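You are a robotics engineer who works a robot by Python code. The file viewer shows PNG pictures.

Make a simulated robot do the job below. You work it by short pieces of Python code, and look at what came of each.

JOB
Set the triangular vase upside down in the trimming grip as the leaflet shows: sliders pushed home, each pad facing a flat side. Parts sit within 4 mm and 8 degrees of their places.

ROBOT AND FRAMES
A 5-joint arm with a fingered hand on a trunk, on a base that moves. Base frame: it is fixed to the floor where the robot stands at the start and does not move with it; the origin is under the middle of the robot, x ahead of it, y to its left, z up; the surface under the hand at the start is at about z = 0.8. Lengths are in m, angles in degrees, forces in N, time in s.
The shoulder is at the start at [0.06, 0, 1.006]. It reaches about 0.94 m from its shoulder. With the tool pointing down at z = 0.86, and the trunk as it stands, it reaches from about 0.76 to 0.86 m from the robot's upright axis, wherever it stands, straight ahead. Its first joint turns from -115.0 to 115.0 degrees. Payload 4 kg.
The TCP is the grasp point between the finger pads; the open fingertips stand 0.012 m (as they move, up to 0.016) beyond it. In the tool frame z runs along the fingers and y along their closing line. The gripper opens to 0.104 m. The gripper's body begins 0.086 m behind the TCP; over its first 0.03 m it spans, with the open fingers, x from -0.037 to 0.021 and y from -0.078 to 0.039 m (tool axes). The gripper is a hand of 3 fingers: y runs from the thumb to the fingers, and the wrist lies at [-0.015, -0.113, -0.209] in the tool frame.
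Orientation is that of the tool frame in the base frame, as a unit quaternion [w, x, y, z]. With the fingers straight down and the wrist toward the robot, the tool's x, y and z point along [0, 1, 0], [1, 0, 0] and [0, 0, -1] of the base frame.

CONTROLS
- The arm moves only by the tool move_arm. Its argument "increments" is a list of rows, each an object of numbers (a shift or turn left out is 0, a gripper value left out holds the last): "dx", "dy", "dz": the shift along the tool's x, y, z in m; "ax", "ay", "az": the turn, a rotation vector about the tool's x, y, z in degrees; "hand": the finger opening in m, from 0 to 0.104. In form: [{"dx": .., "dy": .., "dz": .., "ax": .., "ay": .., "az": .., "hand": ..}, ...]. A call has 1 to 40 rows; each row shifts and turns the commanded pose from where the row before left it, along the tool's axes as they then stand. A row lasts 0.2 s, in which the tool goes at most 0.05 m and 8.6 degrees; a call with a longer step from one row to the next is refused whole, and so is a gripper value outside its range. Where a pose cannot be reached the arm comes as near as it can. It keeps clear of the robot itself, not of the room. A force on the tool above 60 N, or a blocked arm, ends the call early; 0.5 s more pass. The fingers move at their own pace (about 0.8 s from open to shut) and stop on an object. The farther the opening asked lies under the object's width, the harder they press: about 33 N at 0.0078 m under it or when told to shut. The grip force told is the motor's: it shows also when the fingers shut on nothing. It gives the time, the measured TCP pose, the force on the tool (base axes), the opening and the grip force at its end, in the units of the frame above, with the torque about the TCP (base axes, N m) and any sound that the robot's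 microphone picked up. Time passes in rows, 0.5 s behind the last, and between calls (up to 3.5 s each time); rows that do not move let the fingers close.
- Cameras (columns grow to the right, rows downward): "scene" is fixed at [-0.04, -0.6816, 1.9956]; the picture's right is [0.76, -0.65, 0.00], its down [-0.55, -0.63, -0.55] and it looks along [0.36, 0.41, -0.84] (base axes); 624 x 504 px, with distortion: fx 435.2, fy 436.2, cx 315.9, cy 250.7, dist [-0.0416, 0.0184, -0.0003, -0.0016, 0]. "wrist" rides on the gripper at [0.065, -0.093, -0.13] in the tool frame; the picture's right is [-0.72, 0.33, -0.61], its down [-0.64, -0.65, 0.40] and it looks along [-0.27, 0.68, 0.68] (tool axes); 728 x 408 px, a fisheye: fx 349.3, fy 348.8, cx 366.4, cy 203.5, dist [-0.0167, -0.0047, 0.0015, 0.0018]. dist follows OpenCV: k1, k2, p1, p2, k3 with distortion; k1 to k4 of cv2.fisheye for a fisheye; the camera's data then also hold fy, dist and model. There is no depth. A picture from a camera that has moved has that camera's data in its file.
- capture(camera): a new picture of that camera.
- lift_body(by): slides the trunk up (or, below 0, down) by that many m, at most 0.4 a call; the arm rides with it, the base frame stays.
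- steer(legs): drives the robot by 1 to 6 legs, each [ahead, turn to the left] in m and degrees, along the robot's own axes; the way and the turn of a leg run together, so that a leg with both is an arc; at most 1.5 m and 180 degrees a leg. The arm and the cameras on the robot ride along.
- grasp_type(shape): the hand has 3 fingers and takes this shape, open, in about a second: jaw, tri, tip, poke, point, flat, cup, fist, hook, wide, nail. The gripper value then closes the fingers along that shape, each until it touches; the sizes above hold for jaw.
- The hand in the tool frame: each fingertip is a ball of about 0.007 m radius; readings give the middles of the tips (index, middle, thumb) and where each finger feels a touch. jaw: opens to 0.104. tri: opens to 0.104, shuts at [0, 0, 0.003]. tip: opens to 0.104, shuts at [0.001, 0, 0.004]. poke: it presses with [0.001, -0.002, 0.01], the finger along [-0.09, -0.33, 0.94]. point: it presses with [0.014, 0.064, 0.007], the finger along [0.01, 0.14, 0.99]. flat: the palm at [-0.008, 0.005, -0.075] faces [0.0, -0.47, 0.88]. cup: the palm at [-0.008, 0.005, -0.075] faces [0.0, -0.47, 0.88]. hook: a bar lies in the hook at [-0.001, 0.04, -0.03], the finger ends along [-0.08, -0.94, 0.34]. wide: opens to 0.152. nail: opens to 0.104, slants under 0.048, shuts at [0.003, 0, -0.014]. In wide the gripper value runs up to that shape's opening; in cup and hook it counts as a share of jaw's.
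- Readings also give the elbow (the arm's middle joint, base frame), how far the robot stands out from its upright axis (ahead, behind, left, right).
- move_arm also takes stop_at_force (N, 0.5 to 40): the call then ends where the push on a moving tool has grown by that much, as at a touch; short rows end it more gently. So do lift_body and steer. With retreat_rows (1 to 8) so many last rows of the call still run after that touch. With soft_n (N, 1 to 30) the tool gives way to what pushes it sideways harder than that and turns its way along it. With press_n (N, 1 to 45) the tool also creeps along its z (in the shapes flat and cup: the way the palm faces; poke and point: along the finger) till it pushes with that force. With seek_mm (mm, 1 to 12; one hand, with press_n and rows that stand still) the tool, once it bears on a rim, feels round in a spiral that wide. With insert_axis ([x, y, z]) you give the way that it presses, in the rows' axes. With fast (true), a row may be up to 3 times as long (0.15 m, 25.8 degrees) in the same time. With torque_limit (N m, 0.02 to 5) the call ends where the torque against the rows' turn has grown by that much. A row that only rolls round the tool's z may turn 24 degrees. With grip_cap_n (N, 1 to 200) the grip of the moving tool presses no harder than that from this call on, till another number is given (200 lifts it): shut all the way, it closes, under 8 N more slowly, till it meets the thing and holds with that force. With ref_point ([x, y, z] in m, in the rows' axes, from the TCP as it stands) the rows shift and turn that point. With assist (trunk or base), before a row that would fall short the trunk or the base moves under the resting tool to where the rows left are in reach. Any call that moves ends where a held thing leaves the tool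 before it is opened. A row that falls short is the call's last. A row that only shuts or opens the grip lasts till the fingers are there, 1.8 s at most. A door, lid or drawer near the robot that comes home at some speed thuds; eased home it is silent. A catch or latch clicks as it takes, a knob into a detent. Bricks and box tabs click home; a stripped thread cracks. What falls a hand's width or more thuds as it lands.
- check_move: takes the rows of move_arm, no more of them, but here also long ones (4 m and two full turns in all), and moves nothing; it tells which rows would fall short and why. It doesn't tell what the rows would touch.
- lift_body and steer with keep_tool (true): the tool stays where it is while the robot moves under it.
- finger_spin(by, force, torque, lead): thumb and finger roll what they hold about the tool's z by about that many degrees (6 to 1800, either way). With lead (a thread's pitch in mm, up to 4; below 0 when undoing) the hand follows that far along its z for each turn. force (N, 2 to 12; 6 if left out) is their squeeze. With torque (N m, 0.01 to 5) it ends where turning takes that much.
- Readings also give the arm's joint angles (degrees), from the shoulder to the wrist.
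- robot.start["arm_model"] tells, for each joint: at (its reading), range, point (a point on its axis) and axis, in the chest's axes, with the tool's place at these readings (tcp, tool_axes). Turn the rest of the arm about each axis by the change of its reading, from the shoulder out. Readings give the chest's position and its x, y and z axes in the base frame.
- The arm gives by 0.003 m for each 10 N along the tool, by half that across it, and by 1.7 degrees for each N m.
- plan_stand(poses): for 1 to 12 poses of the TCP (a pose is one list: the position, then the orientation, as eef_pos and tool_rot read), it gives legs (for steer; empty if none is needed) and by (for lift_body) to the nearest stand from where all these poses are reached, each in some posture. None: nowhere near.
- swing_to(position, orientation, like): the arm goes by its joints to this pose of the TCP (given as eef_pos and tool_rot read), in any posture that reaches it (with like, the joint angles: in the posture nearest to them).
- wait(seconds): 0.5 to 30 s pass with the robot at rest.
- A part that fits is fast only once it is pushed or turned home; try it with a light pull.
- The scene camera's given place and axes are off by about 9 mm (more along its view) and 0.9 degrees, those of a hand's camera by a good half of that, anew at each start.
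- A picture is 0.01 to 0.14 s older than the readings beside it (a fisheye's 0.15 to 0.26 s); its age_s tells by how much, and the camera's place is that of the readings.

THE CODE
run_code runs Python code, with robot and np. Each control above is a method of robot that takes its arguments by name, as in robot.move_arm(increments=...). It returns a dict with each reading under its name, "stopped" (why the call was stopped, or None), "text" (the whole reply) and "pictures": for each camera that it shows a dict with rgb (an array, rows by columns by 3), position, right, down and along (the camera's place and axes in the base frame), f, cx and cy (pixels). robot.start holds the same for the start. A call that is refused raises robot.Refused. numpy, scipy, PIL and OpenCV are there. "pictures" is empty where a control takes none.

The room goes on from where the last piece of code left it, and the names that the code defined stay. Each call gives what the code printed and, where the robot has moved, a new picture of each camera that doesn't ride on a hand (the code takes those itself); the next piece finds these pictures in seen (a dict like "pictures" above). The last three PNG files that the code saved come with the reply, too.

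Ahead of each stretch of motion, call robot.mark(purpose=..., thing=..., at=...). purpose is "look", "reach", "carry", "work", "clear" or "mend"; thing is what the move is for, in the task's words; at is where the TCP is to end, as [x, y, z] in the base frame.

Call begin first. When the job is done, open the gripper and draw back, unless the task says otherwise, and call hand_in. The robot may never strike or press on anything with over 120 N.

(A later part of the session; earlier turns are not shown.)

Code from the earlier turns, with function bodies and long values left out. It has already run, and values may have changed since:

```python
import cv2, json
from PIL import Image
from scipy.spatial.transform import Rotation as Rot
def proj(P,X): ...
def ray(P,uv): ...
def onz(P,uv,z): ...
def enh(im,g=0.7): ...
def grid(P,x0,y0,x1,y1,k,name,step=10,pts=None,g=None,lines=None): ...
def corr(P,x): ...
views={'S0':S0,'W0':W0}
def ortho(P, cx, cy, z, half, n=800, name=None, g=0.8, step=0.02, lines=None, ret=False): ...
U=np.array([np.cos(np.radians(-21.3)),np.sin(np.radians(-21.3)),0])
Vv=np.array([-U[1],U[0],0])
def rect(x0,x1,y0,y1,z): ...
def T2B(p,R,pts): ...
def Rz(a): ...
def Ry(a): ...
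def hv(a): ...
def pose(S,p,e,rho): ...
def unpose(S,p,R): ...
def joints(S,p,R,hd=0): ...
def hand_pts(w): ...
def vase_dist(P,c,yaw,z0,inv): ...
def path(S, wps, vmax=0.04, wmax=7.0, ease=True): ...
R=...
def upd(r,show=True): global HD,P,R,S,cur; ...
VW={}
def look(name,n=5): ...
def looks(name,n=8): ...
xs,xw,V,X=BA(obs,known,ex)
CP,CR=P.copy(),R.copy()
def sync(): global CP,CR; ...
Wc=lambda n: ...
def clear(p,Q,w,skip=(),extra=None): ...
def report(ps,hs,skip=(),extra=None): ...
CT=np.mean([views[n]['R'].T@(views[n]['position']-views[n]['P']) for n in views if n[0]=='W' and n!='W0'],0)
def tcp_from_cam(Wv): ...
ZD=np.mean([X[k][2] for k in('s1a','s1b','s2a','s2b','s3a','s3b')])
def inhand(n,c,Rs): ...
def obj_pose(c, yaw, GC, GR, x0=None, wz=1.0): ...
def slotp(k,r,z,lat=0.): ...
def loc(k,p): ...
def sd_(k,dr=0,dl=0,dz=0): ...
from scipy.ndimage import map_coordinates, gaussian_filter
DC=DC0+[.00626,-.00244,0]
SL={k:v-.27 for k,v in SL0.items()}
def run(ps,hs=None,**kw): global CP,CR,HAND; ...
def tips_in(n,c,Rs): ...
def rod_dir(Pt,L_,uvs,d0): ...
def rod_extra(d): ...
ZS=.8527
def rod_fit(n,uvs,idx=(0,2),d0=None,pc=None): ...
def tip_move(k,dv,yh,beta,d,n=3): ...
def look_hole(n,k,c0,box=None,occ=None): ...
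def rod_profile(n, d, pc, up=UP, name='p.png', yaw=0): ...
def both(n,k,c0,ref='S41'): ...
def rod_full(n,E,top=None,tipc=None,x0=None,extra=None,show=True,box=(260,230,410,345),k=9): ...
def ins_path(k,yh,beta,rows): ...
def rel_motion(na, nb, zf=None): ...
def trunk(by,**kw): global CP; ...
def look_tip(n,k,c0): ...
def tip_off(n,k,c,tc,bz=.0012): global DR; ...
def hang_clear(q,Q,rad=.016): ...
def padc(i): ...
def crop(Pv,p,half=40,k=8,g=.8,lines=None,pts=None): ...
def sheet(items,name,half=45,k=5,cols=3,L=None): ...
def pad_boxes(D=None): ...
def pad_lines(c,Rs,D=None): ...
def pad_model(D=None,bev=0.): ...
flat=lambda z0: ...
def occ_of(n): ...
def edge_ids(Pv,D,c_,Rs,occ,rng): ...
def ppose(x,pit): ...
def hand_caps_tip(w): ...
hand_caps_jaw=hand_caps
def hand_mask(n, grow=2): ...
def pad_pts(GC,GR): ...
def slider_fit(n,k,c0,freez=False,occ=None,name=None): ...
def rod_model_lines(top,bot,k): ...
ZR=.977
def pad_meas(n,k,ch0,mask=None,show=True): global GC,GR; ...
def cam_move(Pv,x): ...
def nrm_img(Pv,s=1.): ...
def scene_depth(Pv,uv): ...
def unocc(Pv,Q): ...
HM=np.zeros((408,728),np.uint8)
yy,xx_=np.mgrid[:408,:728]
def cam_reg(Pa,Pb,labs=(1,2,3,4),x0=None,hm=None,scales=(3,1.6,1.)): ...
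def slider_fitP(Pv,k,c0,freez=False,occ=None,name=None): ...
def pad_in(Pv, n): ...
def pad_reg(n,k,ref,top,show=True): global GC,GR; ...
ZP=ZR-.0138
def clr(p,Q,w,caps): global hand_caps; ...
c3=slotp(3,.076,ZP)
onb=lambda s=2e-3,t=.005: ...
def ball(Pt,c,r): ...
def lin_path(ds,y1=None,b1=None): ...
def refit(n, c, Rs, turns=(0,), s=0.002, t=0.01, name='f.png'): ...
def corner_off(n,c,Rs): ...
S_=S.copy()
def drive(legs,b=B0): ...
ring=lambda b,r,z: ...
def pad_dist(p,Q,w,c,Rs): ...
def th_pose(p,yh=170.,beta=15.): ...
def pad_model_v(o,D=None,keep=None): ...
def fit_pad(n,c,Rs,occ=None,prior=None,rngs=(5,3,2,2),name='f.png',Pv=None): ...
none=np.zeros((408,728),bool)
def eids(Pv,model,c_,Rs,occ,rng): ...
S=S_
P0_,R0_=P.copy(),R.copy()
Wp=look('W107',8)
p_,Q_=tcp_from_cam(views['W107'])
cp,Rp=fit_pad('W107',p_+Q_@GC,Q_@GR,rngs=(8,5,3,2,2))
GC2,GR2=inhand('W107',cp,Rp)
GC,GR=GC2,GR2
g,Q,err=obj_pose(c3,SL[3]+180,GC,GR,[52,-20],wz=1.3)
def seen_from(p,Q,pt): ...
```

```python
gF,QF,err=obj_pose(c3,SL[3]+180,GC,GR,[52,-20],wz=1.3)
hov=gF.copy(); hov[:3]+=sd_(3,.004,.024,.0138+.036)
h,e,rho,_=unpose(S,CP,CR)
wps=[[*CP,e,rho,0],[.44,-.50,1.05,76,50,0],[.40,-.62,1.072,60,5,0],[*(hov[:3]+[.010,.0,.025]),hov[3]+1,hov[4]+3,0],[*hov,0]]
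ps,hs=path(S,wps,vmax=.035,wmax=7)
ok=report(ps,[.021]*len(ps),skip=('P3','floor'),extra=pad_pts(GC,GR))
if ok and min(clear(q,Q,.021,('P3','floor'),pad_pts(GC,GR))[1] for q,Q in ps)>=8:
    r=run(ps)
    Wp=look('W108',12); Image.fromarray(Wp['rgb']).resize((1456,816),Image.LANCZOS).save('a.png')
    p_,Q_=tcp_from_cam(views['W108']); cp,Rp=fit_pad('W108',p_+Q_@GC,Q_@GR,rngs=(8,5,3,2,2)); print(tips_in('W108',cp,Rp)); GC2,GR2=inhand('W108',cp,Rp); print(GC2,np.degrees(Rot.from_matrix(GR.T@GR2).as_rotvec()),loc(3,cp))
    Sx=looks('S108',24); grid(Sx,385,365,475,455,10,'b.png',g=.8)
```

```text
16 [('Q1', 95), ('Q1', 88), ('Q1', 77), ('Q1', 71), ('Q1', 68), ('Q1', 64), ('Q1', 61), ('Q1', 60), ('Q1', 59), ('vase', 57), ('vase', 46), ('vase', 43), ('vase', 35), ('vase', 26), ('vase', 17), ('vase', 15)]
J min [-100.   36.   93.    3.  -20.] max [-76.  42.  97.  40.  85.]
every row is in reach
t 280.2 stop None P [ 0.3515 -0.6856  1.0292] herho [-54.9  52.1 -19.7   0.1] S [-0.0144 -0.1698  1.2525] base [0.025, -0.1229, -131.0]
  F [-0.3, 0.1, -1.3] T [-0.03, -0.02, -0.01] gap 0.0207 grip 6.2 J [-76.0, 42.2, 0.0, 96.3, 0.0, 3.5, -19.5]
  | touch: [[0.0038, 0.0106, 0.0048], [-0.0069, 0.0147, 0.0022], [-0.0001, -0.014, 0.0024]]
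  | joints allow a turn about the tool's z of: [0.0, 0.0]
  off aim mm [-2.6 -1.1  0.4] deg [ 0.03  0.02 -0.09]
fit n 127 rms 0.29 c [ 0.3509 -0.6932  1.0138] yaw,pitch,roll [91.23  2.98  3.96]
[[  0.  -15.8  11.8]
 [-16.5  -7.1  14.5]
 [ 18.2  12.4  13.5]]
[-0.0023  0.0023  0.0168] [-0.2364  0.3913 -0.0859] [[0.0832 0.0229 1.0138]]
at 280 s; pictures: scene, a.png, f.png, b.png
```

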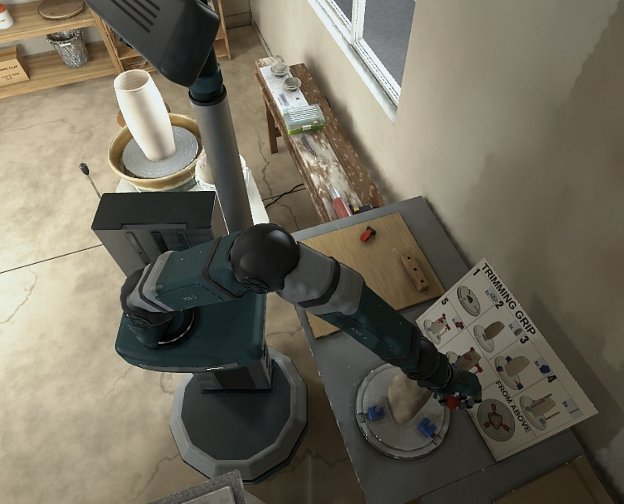

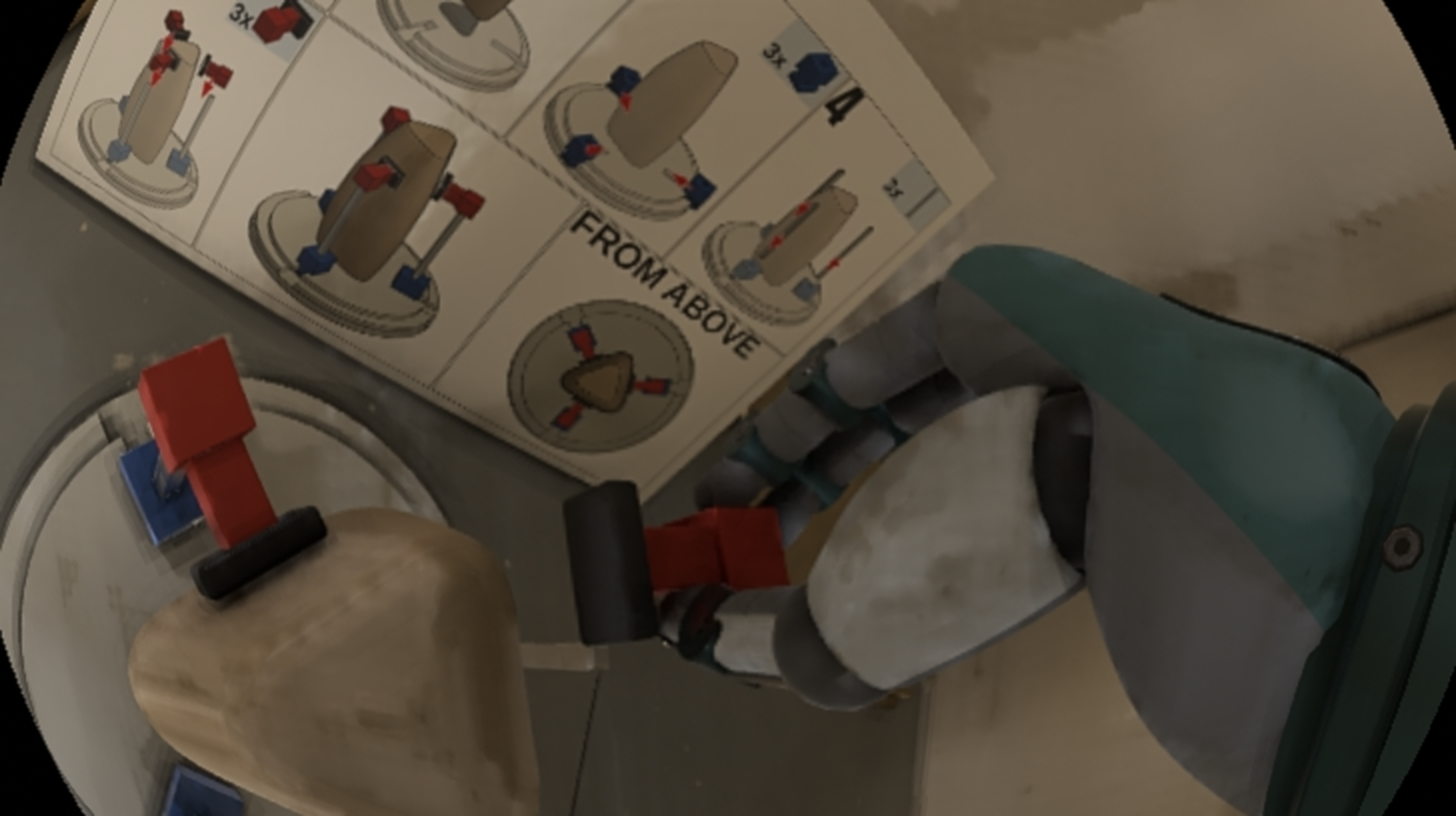

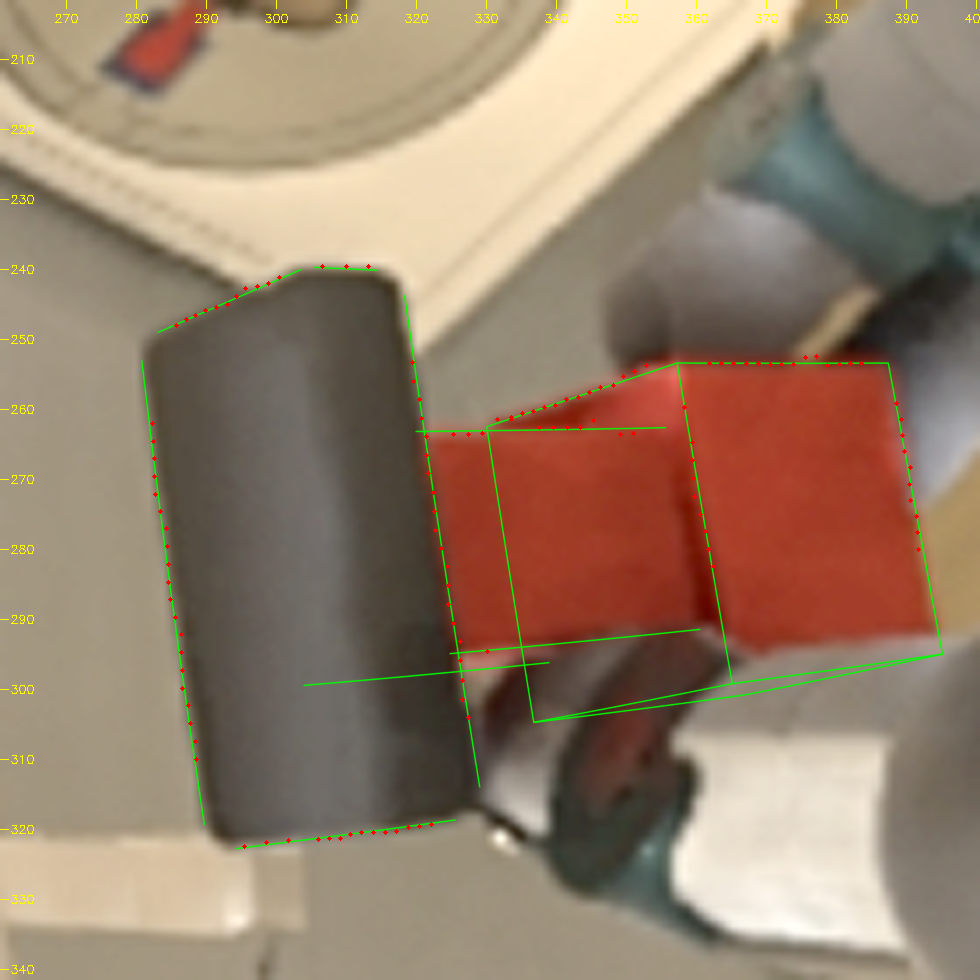

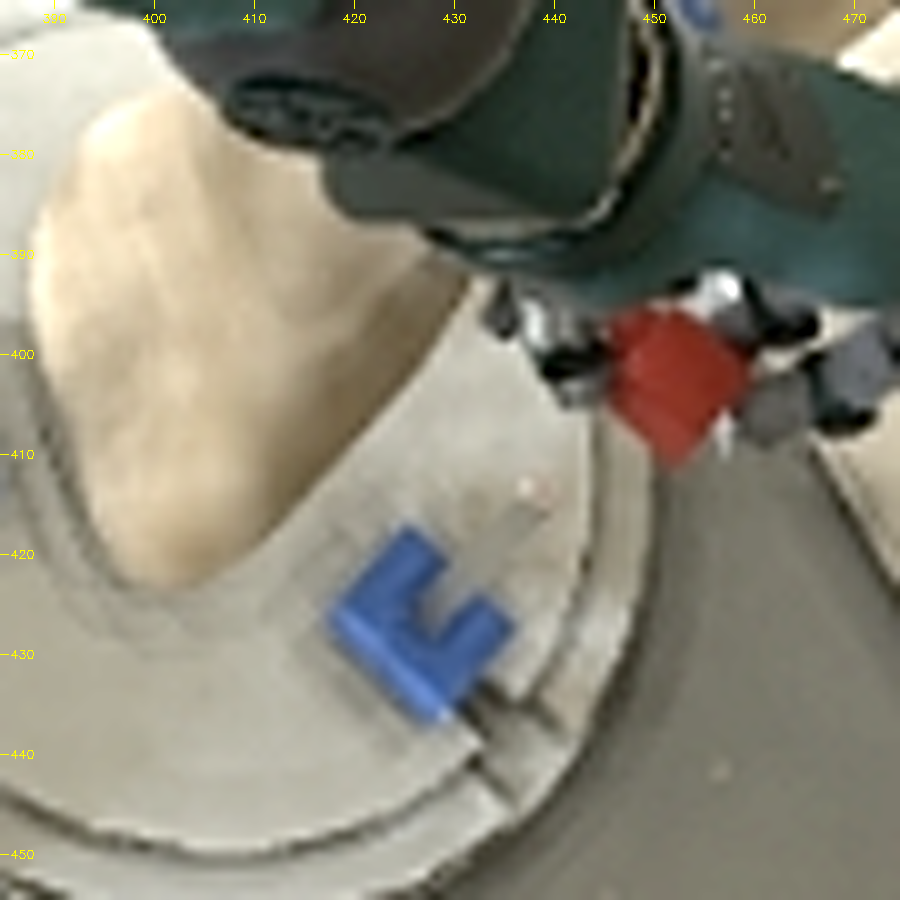

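```python
GC,GR=GC2,GR2; Pv=Wc('W108')
q1,Rq1=fit_pad('W108',slotp(1,.074,ZP),Rz(SL[1]+180)@Ry(3),occ=none,rngs=(10,8,5,3,2,2),name='f.png'); print('pad 1',loc(1,q1))
x=cam_reg(Wc('W82'),Pv,labs=(2,3)); print('pad 1 in W107'); q1b,Rq1b=fit_pad('W107',slotp(1,.074,ZP),Rz(SL[1]+180)@Ry(3),occ=none,rngs=(10,8,5,3,2,2),name=None); print(loc(1,q1b))
grid(Pv,255,305,315,350,18,'a.png',g=.6,step=5)
Sx=corr(VW['S108'],xs); Image.fromarray(np.hstack([ortho(Sx,.338,-.69,ZR,.035,700,None,step=.01),ortho(corr(VW['S78'],xs),.338,-.69,ZR,.035,700,None,step=.01)])).save('b.png')
```

```text
fit n 191 rms 0.25 c [ 0.3886 -0.5705  0.9621] yaw,pitch,roll [-150.03    4.46   -0.21]
pad 1 [[0.075  0.0008 0.9621]]
reg [    0 12491  1977     0] mm/deg [ 8.85  2.19  4.16 -0.29  1.66 -0.89] rms 0.44
pad 1 in W107
fit n 188 rms 0.26 c [ 0.39   -0.5694  0.9651] yaw,pitch,roll [-149.93    4.72    0.23]
[[0.0767 0.0011 0.9651]]
at 280 s; pictures: f.png, a.png, b.png
```

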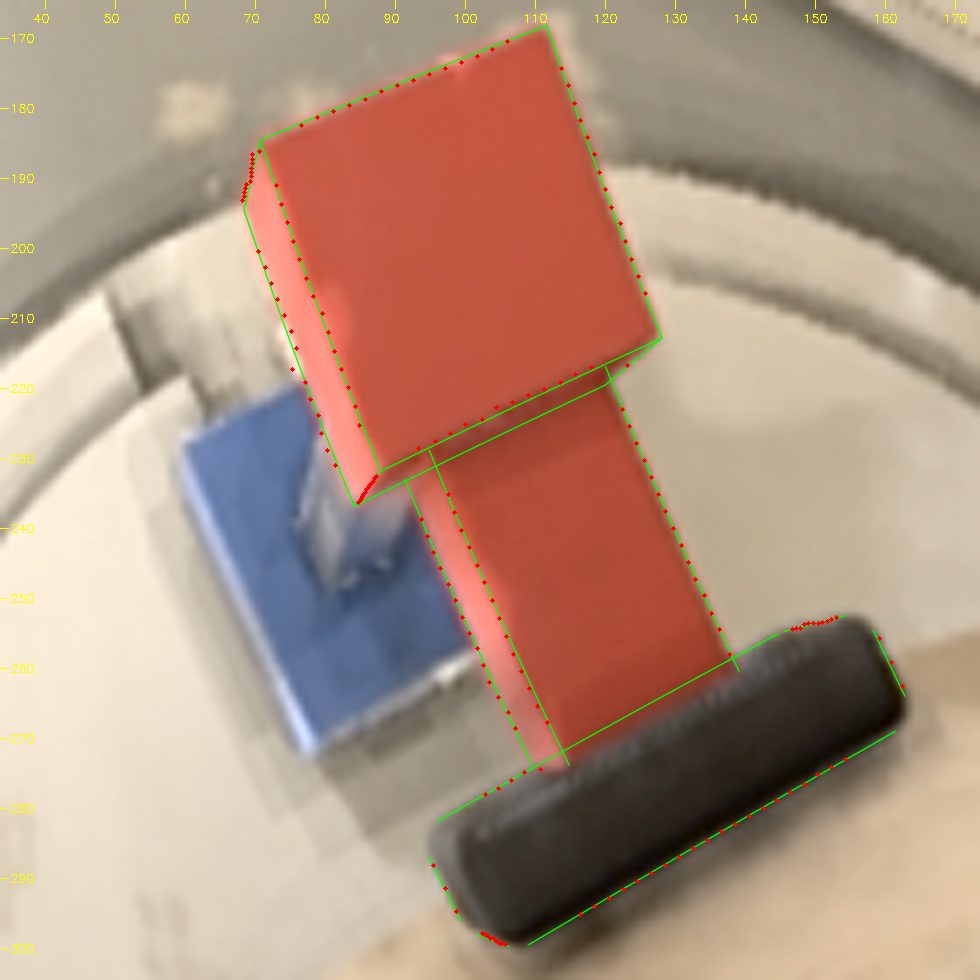

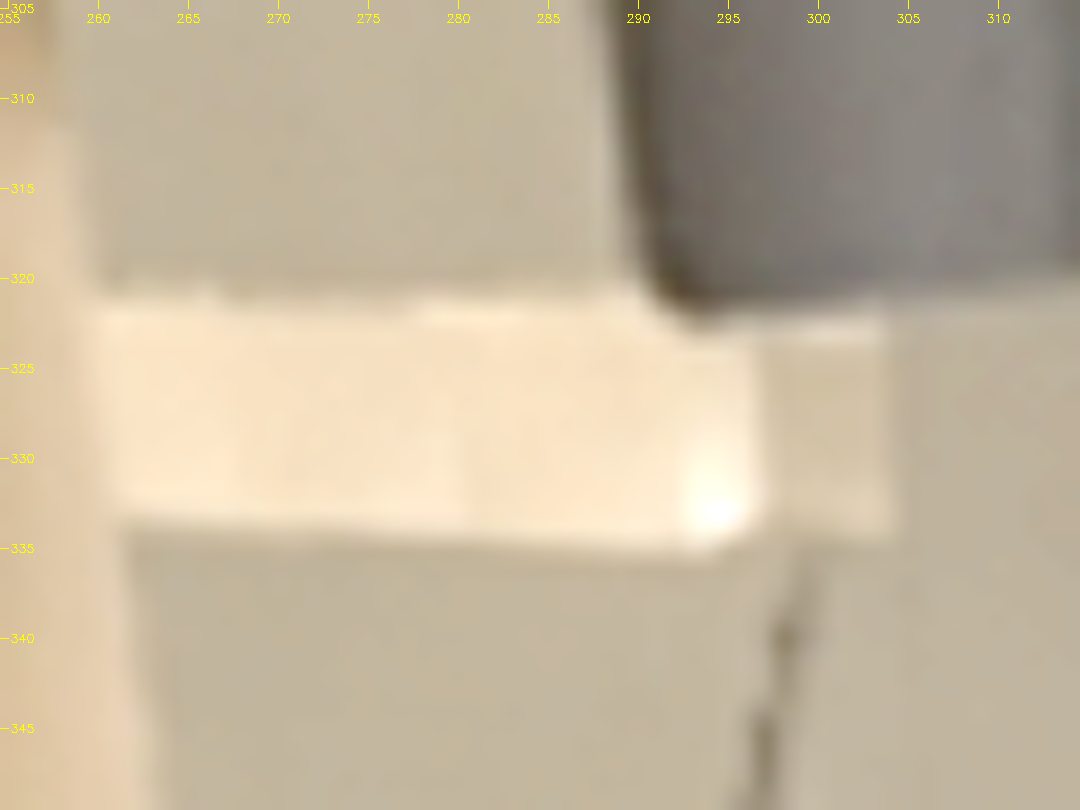

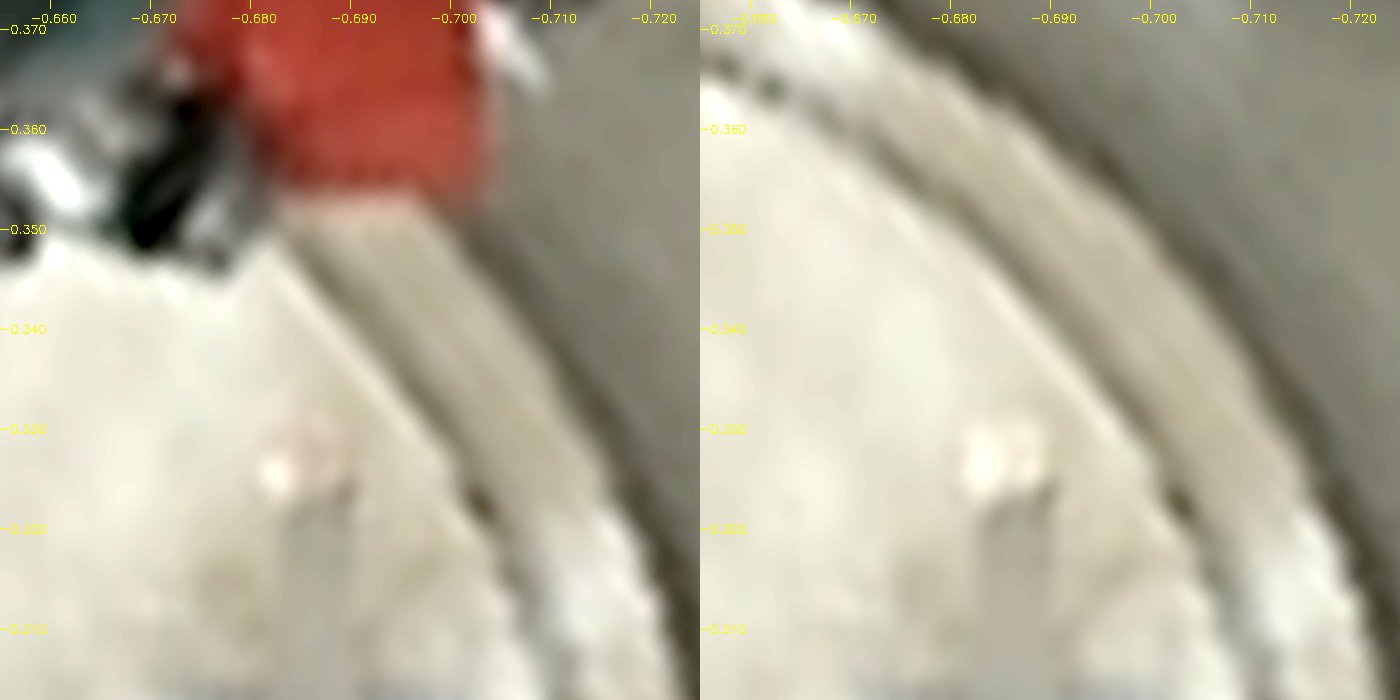

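```python
p_,Q_=tcp_from_cam(views['W108']); cp=p_+Q_@GC; Rp=Q_@GR
for z in(.9745,.9758,.977,.978):
    q=onz(Pv,np.array([[300.5,328.5]]),z)[0]; print(z,loc(3,q),(loc(3,cp)-loc(3,q))*1e3)
top3=onz(Pv,np.array([[300.5,328.5]]),.9758)[0]
def rod_lines2(top,k,L=.124):
    Ls=[rect(-.0028,.0028,-.0028,.0028,0),rect(-.004,.004,-.004,.004,-.0015)]+[np.array([[x*.7,y*.7,0],[x,y,-.0015],[x,y,-L]]) for x in(-.004,.004) for y in(-.004,.004)]
    return [T2B(top,Rz(SL[k]),l) for l in Ls]
grid(Pv,255,305,315,350,18,'a.png',g=.6,step=5,lines=rod_lines2(top3,3))
# scene: edge profiles
def prof(Pv,a,b,w,z,n=81,ch=None):
    a=np.array(a);b=np.array(b); t=np.linspace(0,1,n); u=(b-a)/np.linalg.norm(b-a); v=np.array([-u[1],u[0]]); out=0
    for s in np.linspace(-w,w,9):
        q=np.c_[a+np.outer(t,b-a)+s*v,np.full(n,z)]; uv=proj(Pv,q); out=out+np.stack([map_coordinates(Pv['rgb'][...,c_].astype(float),[uv[:,1],uv[:,0]],order=3) for c_ in range(3)],1)/9
    return t,out
def edge_at(Pv,k,r0,r1,lat,z,w=.003,fn=lambda c:c.sum(1)):
    t,o=prof(Pv,slotp(k,r0,0,lat)[:2],slotp(k,r1,0,lat)[:2],w,z); v=fn(o); lo,hi=v[:8].mean(),v[-8:].mean(); f=np.clip((v-lo)/(hi-lo),-.3,1.3); return r1-(r1-r0)*f.mean()
red=lambda c:c[:,0]-c[:,1]; blue=lambda c:c[:,2]-c[:,0]
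print('pad outer edge',edge_at(Sx,3,.087,.101,.020,1.014,.003,red),edge_at(Sx,3,.087,.101,.020,1.014,.003,lambda c:c[:,1]))
for nm in('S78','S87','S108'):
    S1_=corr(VW[nm],xs); t,o=prof(S1_,slotp(3,.066,0,-.012)[:2],slotp(3,.086,0,-.012)[:2],.004,ZR); v=o.sum(1); v=np.linspace(v[:6].mean(),v[-6:].mean(),len(v))-v; v=np.clip(v-.3*v.max(),0,None)
    print(nm,'rod shaft r',(.066+.02*(t*v).sum()/v.sum()).round(4),'slider edges',round(edge_at(S1_,3,.051,.065,0,ZS,.008,blue),4),round(edge_at(S1_,3,.087,.101,0,ZS,.008,blue),4))
```

```text
0.9745 [[ 0.0779 -0.001   0.9745]] [[ 5.3278 23.8703 39.3254]]
0.9758 [[ 0.0769 -0.0008  0.9758]] [[ 6.3301 23.7313 38.0254]]
0.977 [[ 0.076  -0.0007  0.977 ]] [[ 7.2552 23.6031 36.8254]]
0.978 [[ 0.0752 -0.0006  0.978 ]] [[ 8.0262 23.4962 35.8254]]
pad outer edge 0.09244453640721773 0.09214714754639912
S78 rod shaft r 0.0756 slider edges 0.058 0.0938
S87 rod shaft r 0.0756 slider edges 0.0581 0.0939
S108 rod shaft r 0.0757 slider edges 0.0579 0.0939
at 280 s; pictures: a.png
```

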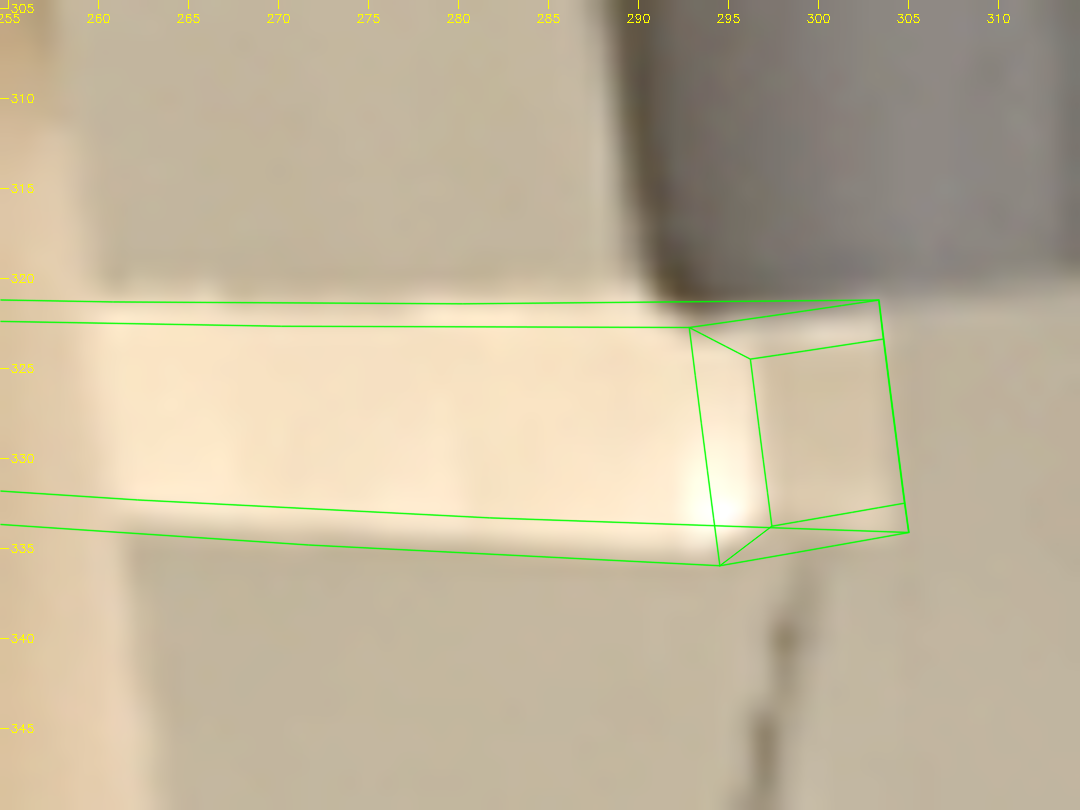

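```python
top3=onz(Pv,np.array([[300.5,328.5]]),.9753)[0]; print(loc(3,top3))
def pad_path(k,rows,wz=1.5,x0=None):
    c0=CP+CR@GC; x=list(unpose(S,CP,CR)[1:3]); x00=np.array(x); out=[]
    gE=obj_pose(c0+sd_(k,*rows[-1]),SL[k]+180,GC,GR,x,wz=wz)[0][3:] if wz else x00
    for i,d in enumerate(rows):
        er=x00+(gE-x00)*min(1,(i+1)/max(1,len(rows)-1)); c_=c0+sd_(k,*d); p=c_.copy()
        for j in range(4): Q,h=pose(S,p,*er); p=c_-Q@GC
        out.append((p,Q))
    return out
d0=(loc(3,cp)-loc(3,top3))[0]; print(d0*1e3)
tg=np.array([-d0[0],-d0[1],-d0[2]+.006])
rows=[tg*np.array([a,a,b]) for a,b in[(.08,.05),(.3,.2),(.6,.42),(.85,.65),(.97,.85),(1,.96),(1,1)]]
ps=pad_path(3,rows); ok=report(ps,[.021]*len(ps),skip=('P3','floor','R3'),extra=pad_pts(GC,GR)); print([clr(q,Q,.021,hand_caps_jaw)[0] for q,Q in ps])
r=run(ps,stop_at_force=3)
HM3=HM.copy(); cv2.fillPoly(HM3,[np.array([(276,246),(312,233),(345,228),(400,170),(400,330),(286,328)],np.int32)],1); cv2.fillPoly(HM3,[np.array([(40,160),(130,140),(200,260),(90,320)],np.int32)],1)
def meas3(n):
    global GC,GR
    look(n,12); p_,Q_=tcp_from_cam(views[n]); cp,Rp=fit_pad(n,p_+Q_@GC,Q_@GR,rngs=(5,3,2,2)); GC,GR=inhand(n,cp,Rp); print(GC)
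    q,Rq=fit_pad(n,q1,Rq1,occ=none,rngs=(8,5,3,2,2),name=None)
    print('by reading',((loc(3,cp)-loc(3,top3))*1e3).round(2),'by pad 1',((loc(3,cp-(q-q1))-loc(3,top3))*1e3).round(2))
    x=cam_reg(Wc('W108'),Wc(n),labs=(1,2,3),hm=HM3); Pr=cam_move(Wc(n),x); c2,R2=pad_in(Pr,n); q2,_=fit_pad(n,q1,Rq1,occ=none,rngs=(5,3,2,2),name=None,Pv=Pr)
    print('by registration',((loc(3,c2)-loc(3,top3))*1e3).round(2),'and pad 1',((loc(3,c2-(q2-q1))-loc(3,top3))*1e3).round(2),Rot.from_matrix(R2).as_euler('ZYX',degrees=True).round(1))
    Sx=looks('S'+n,24); z=c2[2]; print('scene r',round((edge_at(Sx,3,.081,.095,-.004,z,.003,red)-.011-.0757)*1e3,2))
    Image.fromarray(np.hstack([ortho(Sx,.33,-.686,z,.035,700,None,step=.01),crop(Wc(n),cp,87,4)[:696].repeat(1,0)[:, :696].copy() if False else cv2.resize(crop(Wc(n),cp,87,4),(700,700))])).save('b.png')
    return c2,R2
cp,Rp=meas3('W109')
```

```text
[[ 0.0773 -0.0009  0.9753]]
[ 5.9446 23.7848 38.5254]
7 [('vase', 14), ('vase', 12), ('vase', 8), ('vase', 5), ('vase', 3), ('vase', 3), ('vase', 2)]
J min [-76.  42.  97.  -1. -20.] max [-75.  44. 100.   3. -20.]
every row is in reach
[np.float64(31.8), np.float64(28.2), np.float64(23.5), np.float64(19.8), np.float64(17.2), np.float64(15.4), np.float64(14.4)]
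t 282.6 stop None P [ 0.3292 -0.6796  0.9983] herho [-56.2  52.6 -19.9   0. ] S [-0.0144 -0.1696  1.2525] base [0.025, -0.1229, -131.0]
  F [-0.3, 0.2, 0.2] T [-0.03, 0.04, 0.02] gap 0.0197 grip 5.9 J [-74.6, 43.7, 0.0, 100.3, 0.0, -1.4, -19.9]
  | touch: [[0.0024, 0.0109, 0.0044], [-0.0068, 0.0146, 0.0036], [0.0001, -0.0142, 0.0029]]
  | joints allow a turn about the tool's z of: [0.0, 0.0]
  off aim mm [-1.2 -0.2  2. ] deg [ 0.04 -0.01 -0.13]
fit n 89 rms 0.40 c [ 0.327  -0.6919  0.9767] yaw,pitch,roll [93.43  5.44  1.67]
[-0.0062  0.0093  0.0237]
fit n 215 rms 0.29 c [ 0.3877 -0.5686  0.9645] yaw,pitch,roll [-149.79    4.66   -0.2 ]
by reading [[ 3.89 -0.05  1.39]] by pad 1 [[ 5.78  0.79 -1.  ]]
reg [ 1458 13477  1387     0] mm/deg [ 1.7  -1.64 -1.67 -0.07  0.12 -0.05] rms 0.23
fit n 215 rms 0.29 c [ 0.3891 -0.5705  0.9627] yaw,pitch,roll [-149.84    4.52   -0.2 ]
by registration [[ 5.74  1.17 -0.13]] and pad 1 [[ 5.71  0.71 -0.72]] [93.4  5.5  1.8]
scene r -1.74
at 283 s; pictures: scene, f.png, b.png
```

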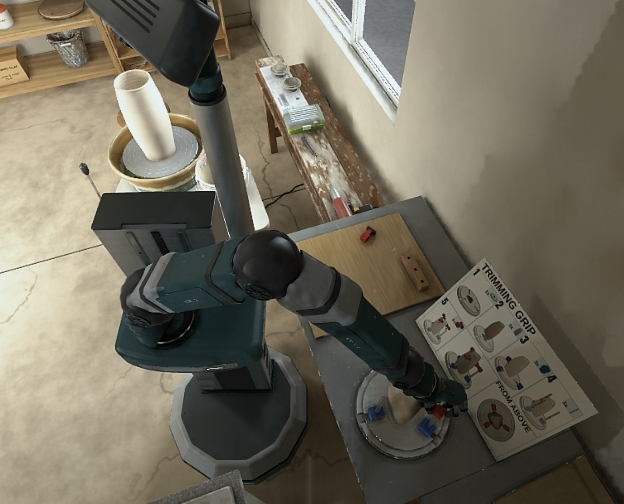

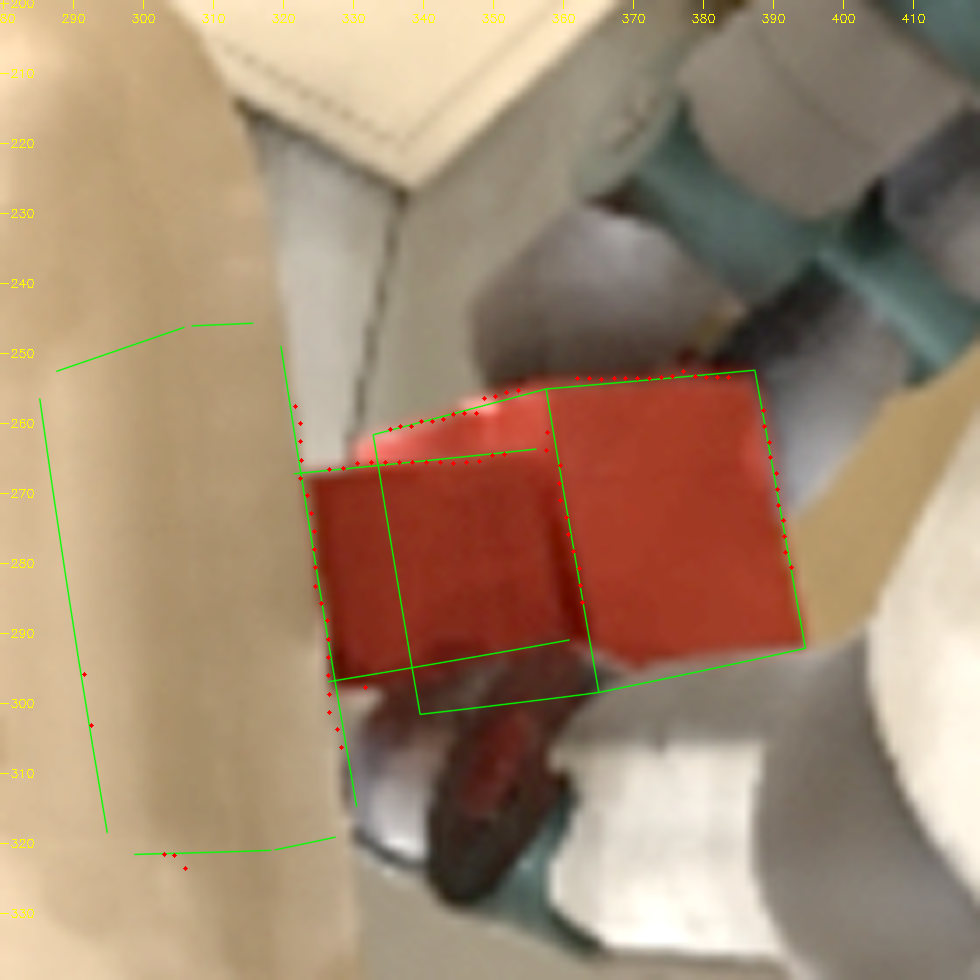

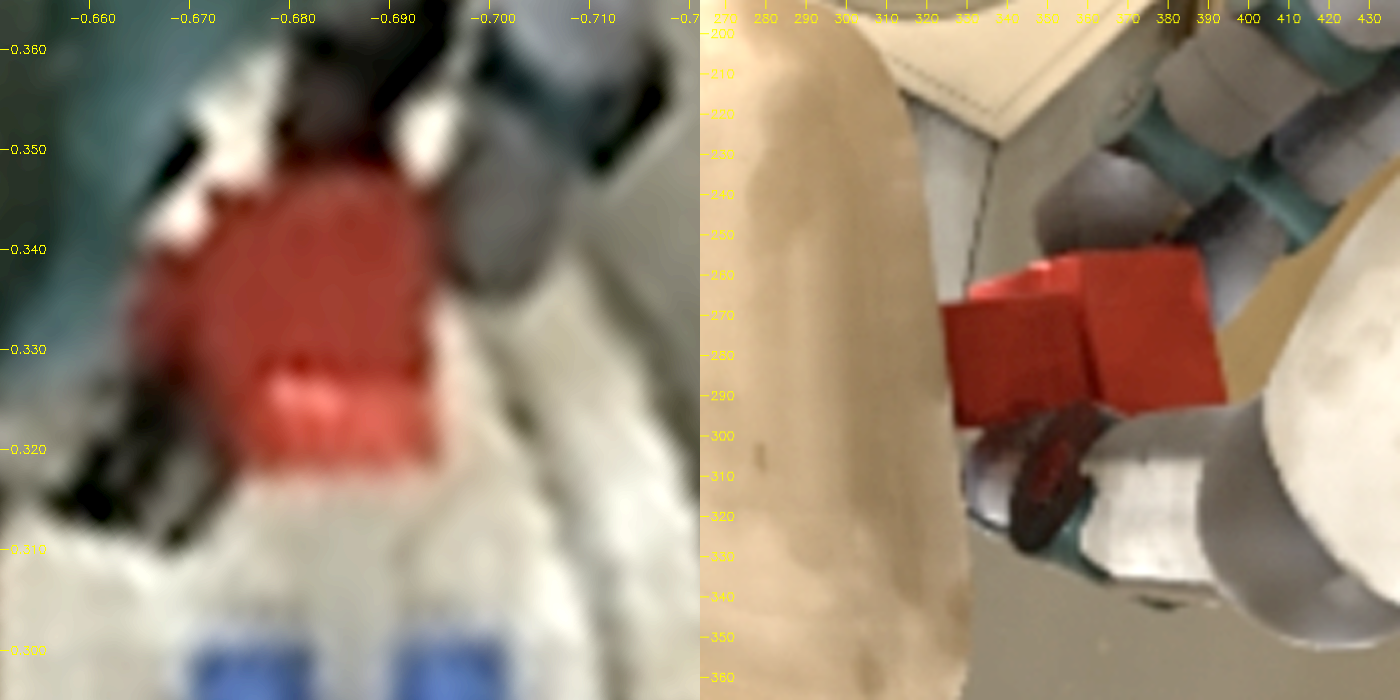

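```python
p8,Q8=tcp_from_cam(views['W108']); GC8,GR8=GC2.copy(),GR2.copy()
def vase_mask(n,grow=.002):
    Pv=Wc(n); m=hand_mask(n).copy(); uv=np.c_[xx_[200:360,260:400].ravel(),yy[200:360,260:400].ravel()].astype(float); d=ray(Pv,uv); hit=np.zeros(len(uv),bool)
    for t in np.arange(.06,.15,.002): hit|=vase_dist(Pv['position']+d*t,DC,91.8,ZD,True)<grow
    m[200:360,260:400]|=hit.reshape(160,140); return m
def held_fit(n,GCa,GRa,occ,s=.0006,name='f.png'):
    p_,Q_=tcp_from_cam(views[n]); m0=p_+Q_@(GCa+GRa@[0,0,.012]); v=m0-Wc(n)['position']; v/=np.linalg.norm(v)
    cp,Rp=fit_pad(n,p_+Q_@GCa,Q_@GRa,occ=occ,prior=lambda c,R:np.r_[(c+R@[0,0,.012]-m0)@v/s*3,Rot.from_matrix((Q_@GRa).T@R).as_rotvec()/.06],rngs=(5,4,3,2,2),name=name)
    g=inhand(n,cp,Rp); print('in hand',g[0],'turn',np.degrees(Rot.from_matrix(GRa.T@g[1]).as_rotvec()).round(1),tips_in(n,cp,Rp).tolist()); return g[0],g[1],cp,Rp
oc9=vase_mask('W109',.004); oc9[:,:329]=True
GC,GR,cp,Rp=held_fit('W109',GC8,GR8,oc9)
x9=cam_reg(Wc('W108'),Wc('W109'),labs=(1,2,3),hm=HM3); Pr=cam_move(Wc('W109'),x9); c2,R2=pad_in(Pr,'W109'); print('socket-rod',((loc(3,c2)-loc(3,top3))*1e3).round(2),Rot.from_matrix(R2).as_euler('ZYX',degrees=True).round(1))
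cor=T2B(c2,R2,np.array([[.040,y_,z_] for y_ in(-.016,0,.016) for z_ in(.001,.019)])); print('plate to vase',(vase_dist(cor,DC,91.8,ZD,True)*1e3).round(1))
Sx=corr(VW['SW109'],xs); print('scene r',[round((edge_at(Sx,3,.079,.093,l_,c2[2],.002,red)-.011-.0757)*1e3,2) for l_ in(-.007,-.003,.001)])
a=views['W108']['rgb'][225:335,300:410]; b=views['W109']['rgb'][225:335,300:410]
Image.fromarray(np.hstack([cv2.resize(enh(np.ascontiguousarray(i_),.7),None,fx=7,fy=7,interpolation=cv2.INTER_CUBIC) for i_ in(a,b)])).save('a.png')
Image.fromarray(views['W109']['rgb']).resize((1456,816),Image.LANCZOS).save('b.png')
```

```text
fit n 48 rms 0.35 c [ 0.325  -0.6837  0.9829] yaw,pitch,roll [92.6   3.2   4.67]
in hand [-0.0026  0.0023  0.0167] turn [0.1 0.8 2.3] [[-0.5, -15.8, 11.8], [-16.8, -6.5, 14.2], [18.2, 13.0, 13.8]]
reg [ 1458 13477  1387     0] mm/deg [ 1.7  -1.64 -1.67 -0.07  0.12 -0.05] rms 0.23
socket-rod [[-2.56 -0.55  6.08]] [92.6  3.3  4.8]
plate to vase [3.  5.1 3.3 5.4 3.6 5.7]
scene r [np.float64(-2.31), np.float64(-2.71), np.float64(-2.62)]
at 283 s; pictures: f.png, a.png, b.png
```

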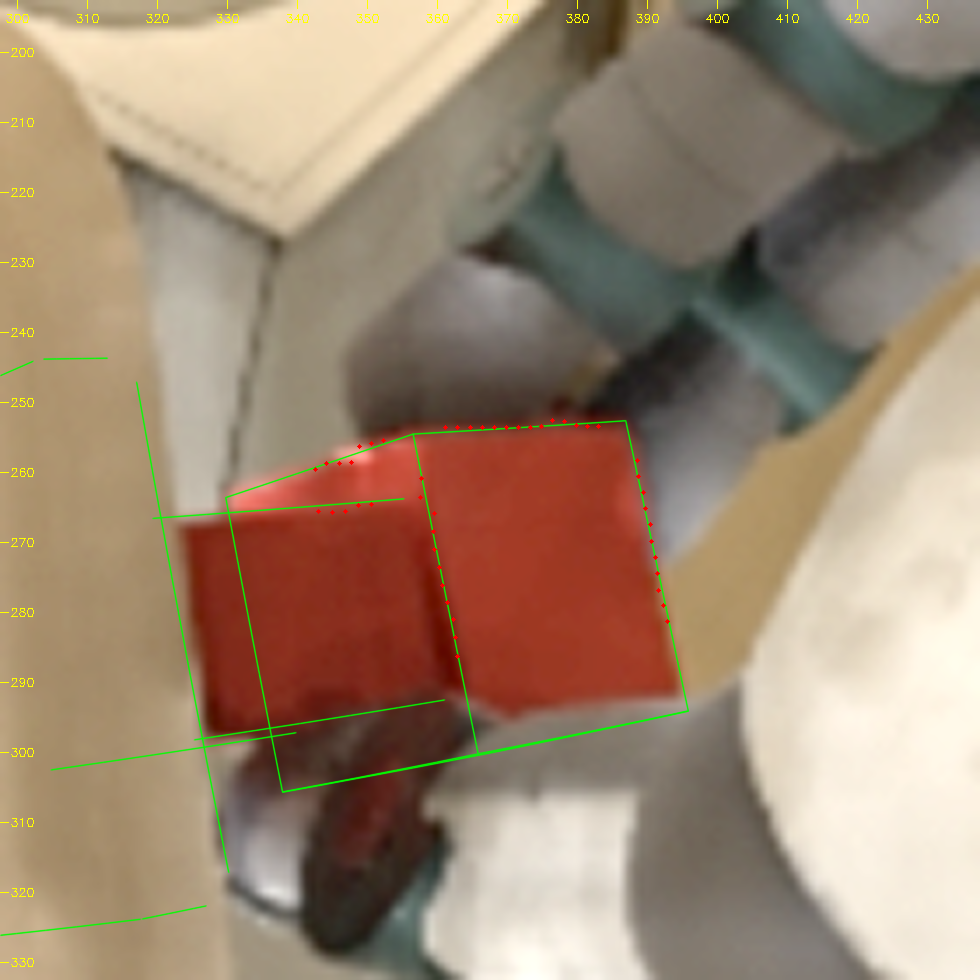

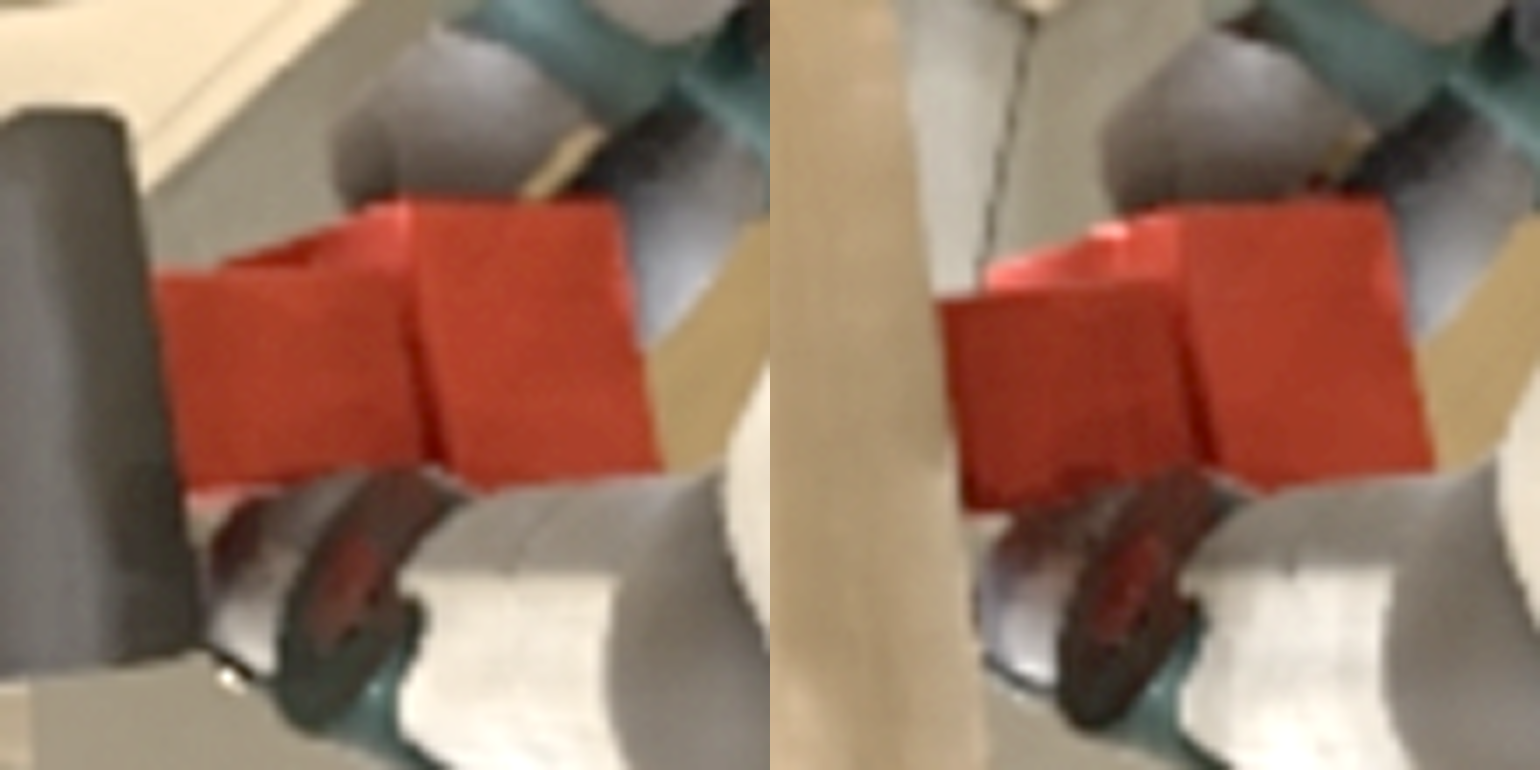

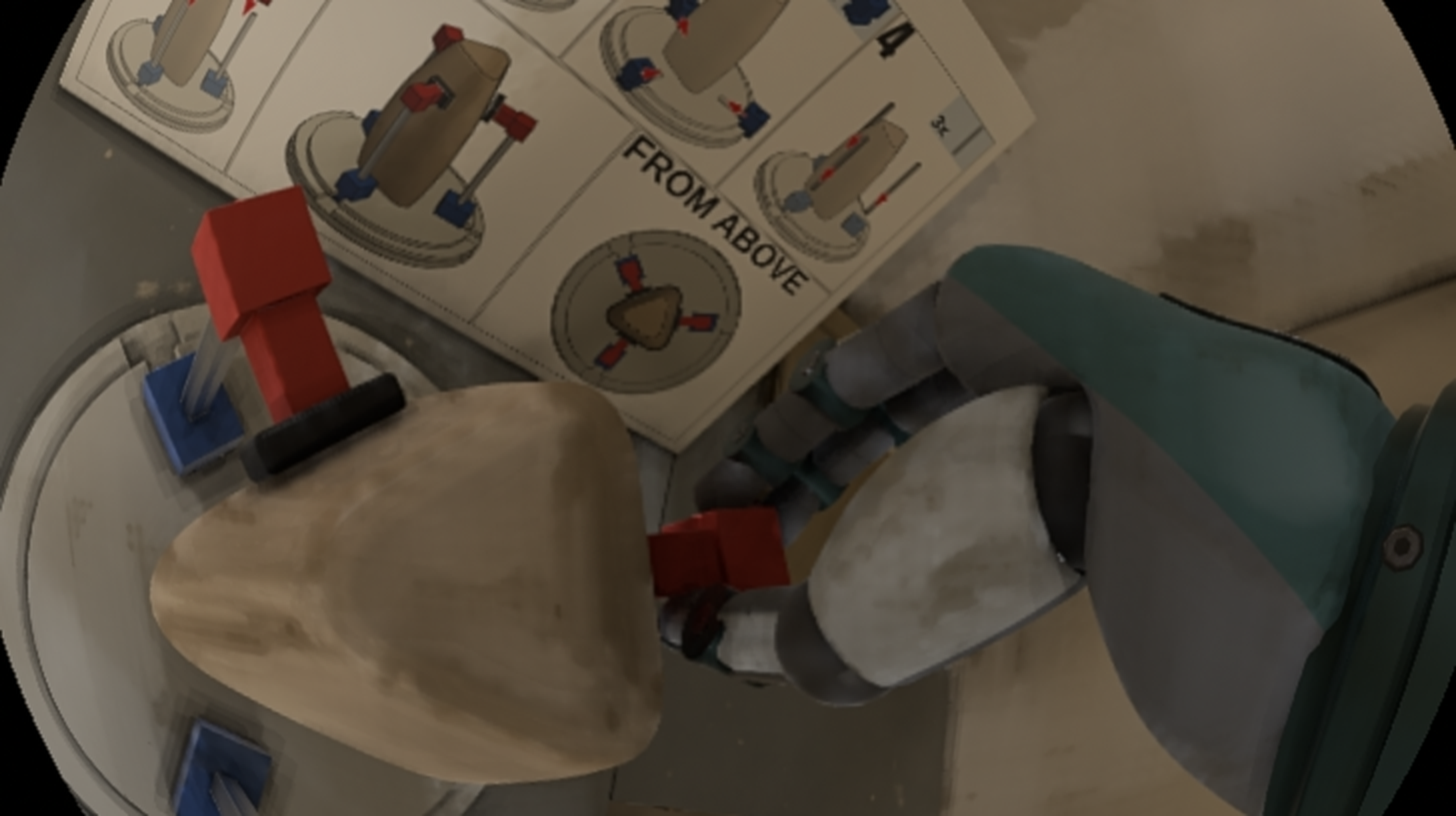

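```python
def meas3(n,show=True):
    global GC,GR
    look(n,12); oc_=vase_mask(n,.003)
    GC,GR,cp,Rp=held_fit(n,GC,GR,oc_)
    x=cam_reg(Wc('W108'),Wc(n),labs=(1,2,3),hm=HM3); Pr=cam_move(Wc(n),x); c2,R2=pad_in(Pr,n)
    print('socket-rod',((loc(3,c2)-loc(3,top3))*1e3).round(2),Rot.from_matrix(R2).as_euler('ZYX',degrees=True).round(1))
    Sx=looks('S'+n,24); z=c2[2]; print('scene r',[round(float(edge_at(Sx,3,.080,.094,l_,z,.002,red)-.011-.0757)*1e3,2) for l_ in(-.007,-.003,.001)])
    t,o=prof(Sx,slotp(3,.079,0,-.019)[:2],slotp(3,.079,0,-.005)[:2],.003,z); v=red(o); f=np.clip((v-v[:8].mean())/(v[-8:].mean()-v[:8].mean()),-.3,1.3); print('scene lat (near bottom edge+11)',round((-.005-.014*f.mean()+.011)*1e3,2))
    Image.fromarray(ortho(Sx,.33,-.686,z,.035,700,None,step=.01)).save('b.png')
    return c2,R2
r=run(pad_path(3,[(.0013,.0003,-.001),(.0025,.0006,-.003)],wz=0),stop_at_force=3)
cp,Rp=meas3('W110')
```

```text
t 283.5 stop None P [ 0.3282 -0.6813  0.9947] herho [-56.4  52.5 -20.    0. ] S [-0.0144 -0.1697  1.2525] base [0.025, -0.1229, -131.0]
  F [-0.2, 0.0, -0.9] T [-0.02, 0.02, -0.05] gap 0.021 grip 6.1 J [-74.5, 44.4, 0.0, 99.6, 0.0, -1.4, -19.9]
  | touch: [[0.0016, 0.0115, 0.0033], [-0.0066, 0.0158, 0.0027], [0.0002, -0.0132, 0.0028]]
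  | joints allow a turn about the tool's z of: [0.0, 0.0]
  off aim mm [-2.9  0.6  1.4] deg [ 0.04 -0.03 -0.21]
fit n 46 rms 0.31 c [ 0.327  -0.687   0.9783] yaw,pitch,roll [93.23  2.6   3.91]
in hand [-0.0026  0.0023  0.0166] turn [-0.8 -0.6  0.7] [[-0.6, -16.0, 11.4], [-16.7, -6.5, 14.2], [18.5, 12.5, 13.7]]
reg [ 1331 13082  1471     0] mm/deg [ 0.38 -0.9   0.07 -0.02  0.2  -0.04] rms 0.24
socket-rod [[-0.01 -0.15  3.1 ]] [93.2  2.6  4.1]
scene r [0.04, -0.1, -0.08]
scene lat (near bottom edge+11) -1.21
at 284 s; pictures: scene, f.png, b.png
```

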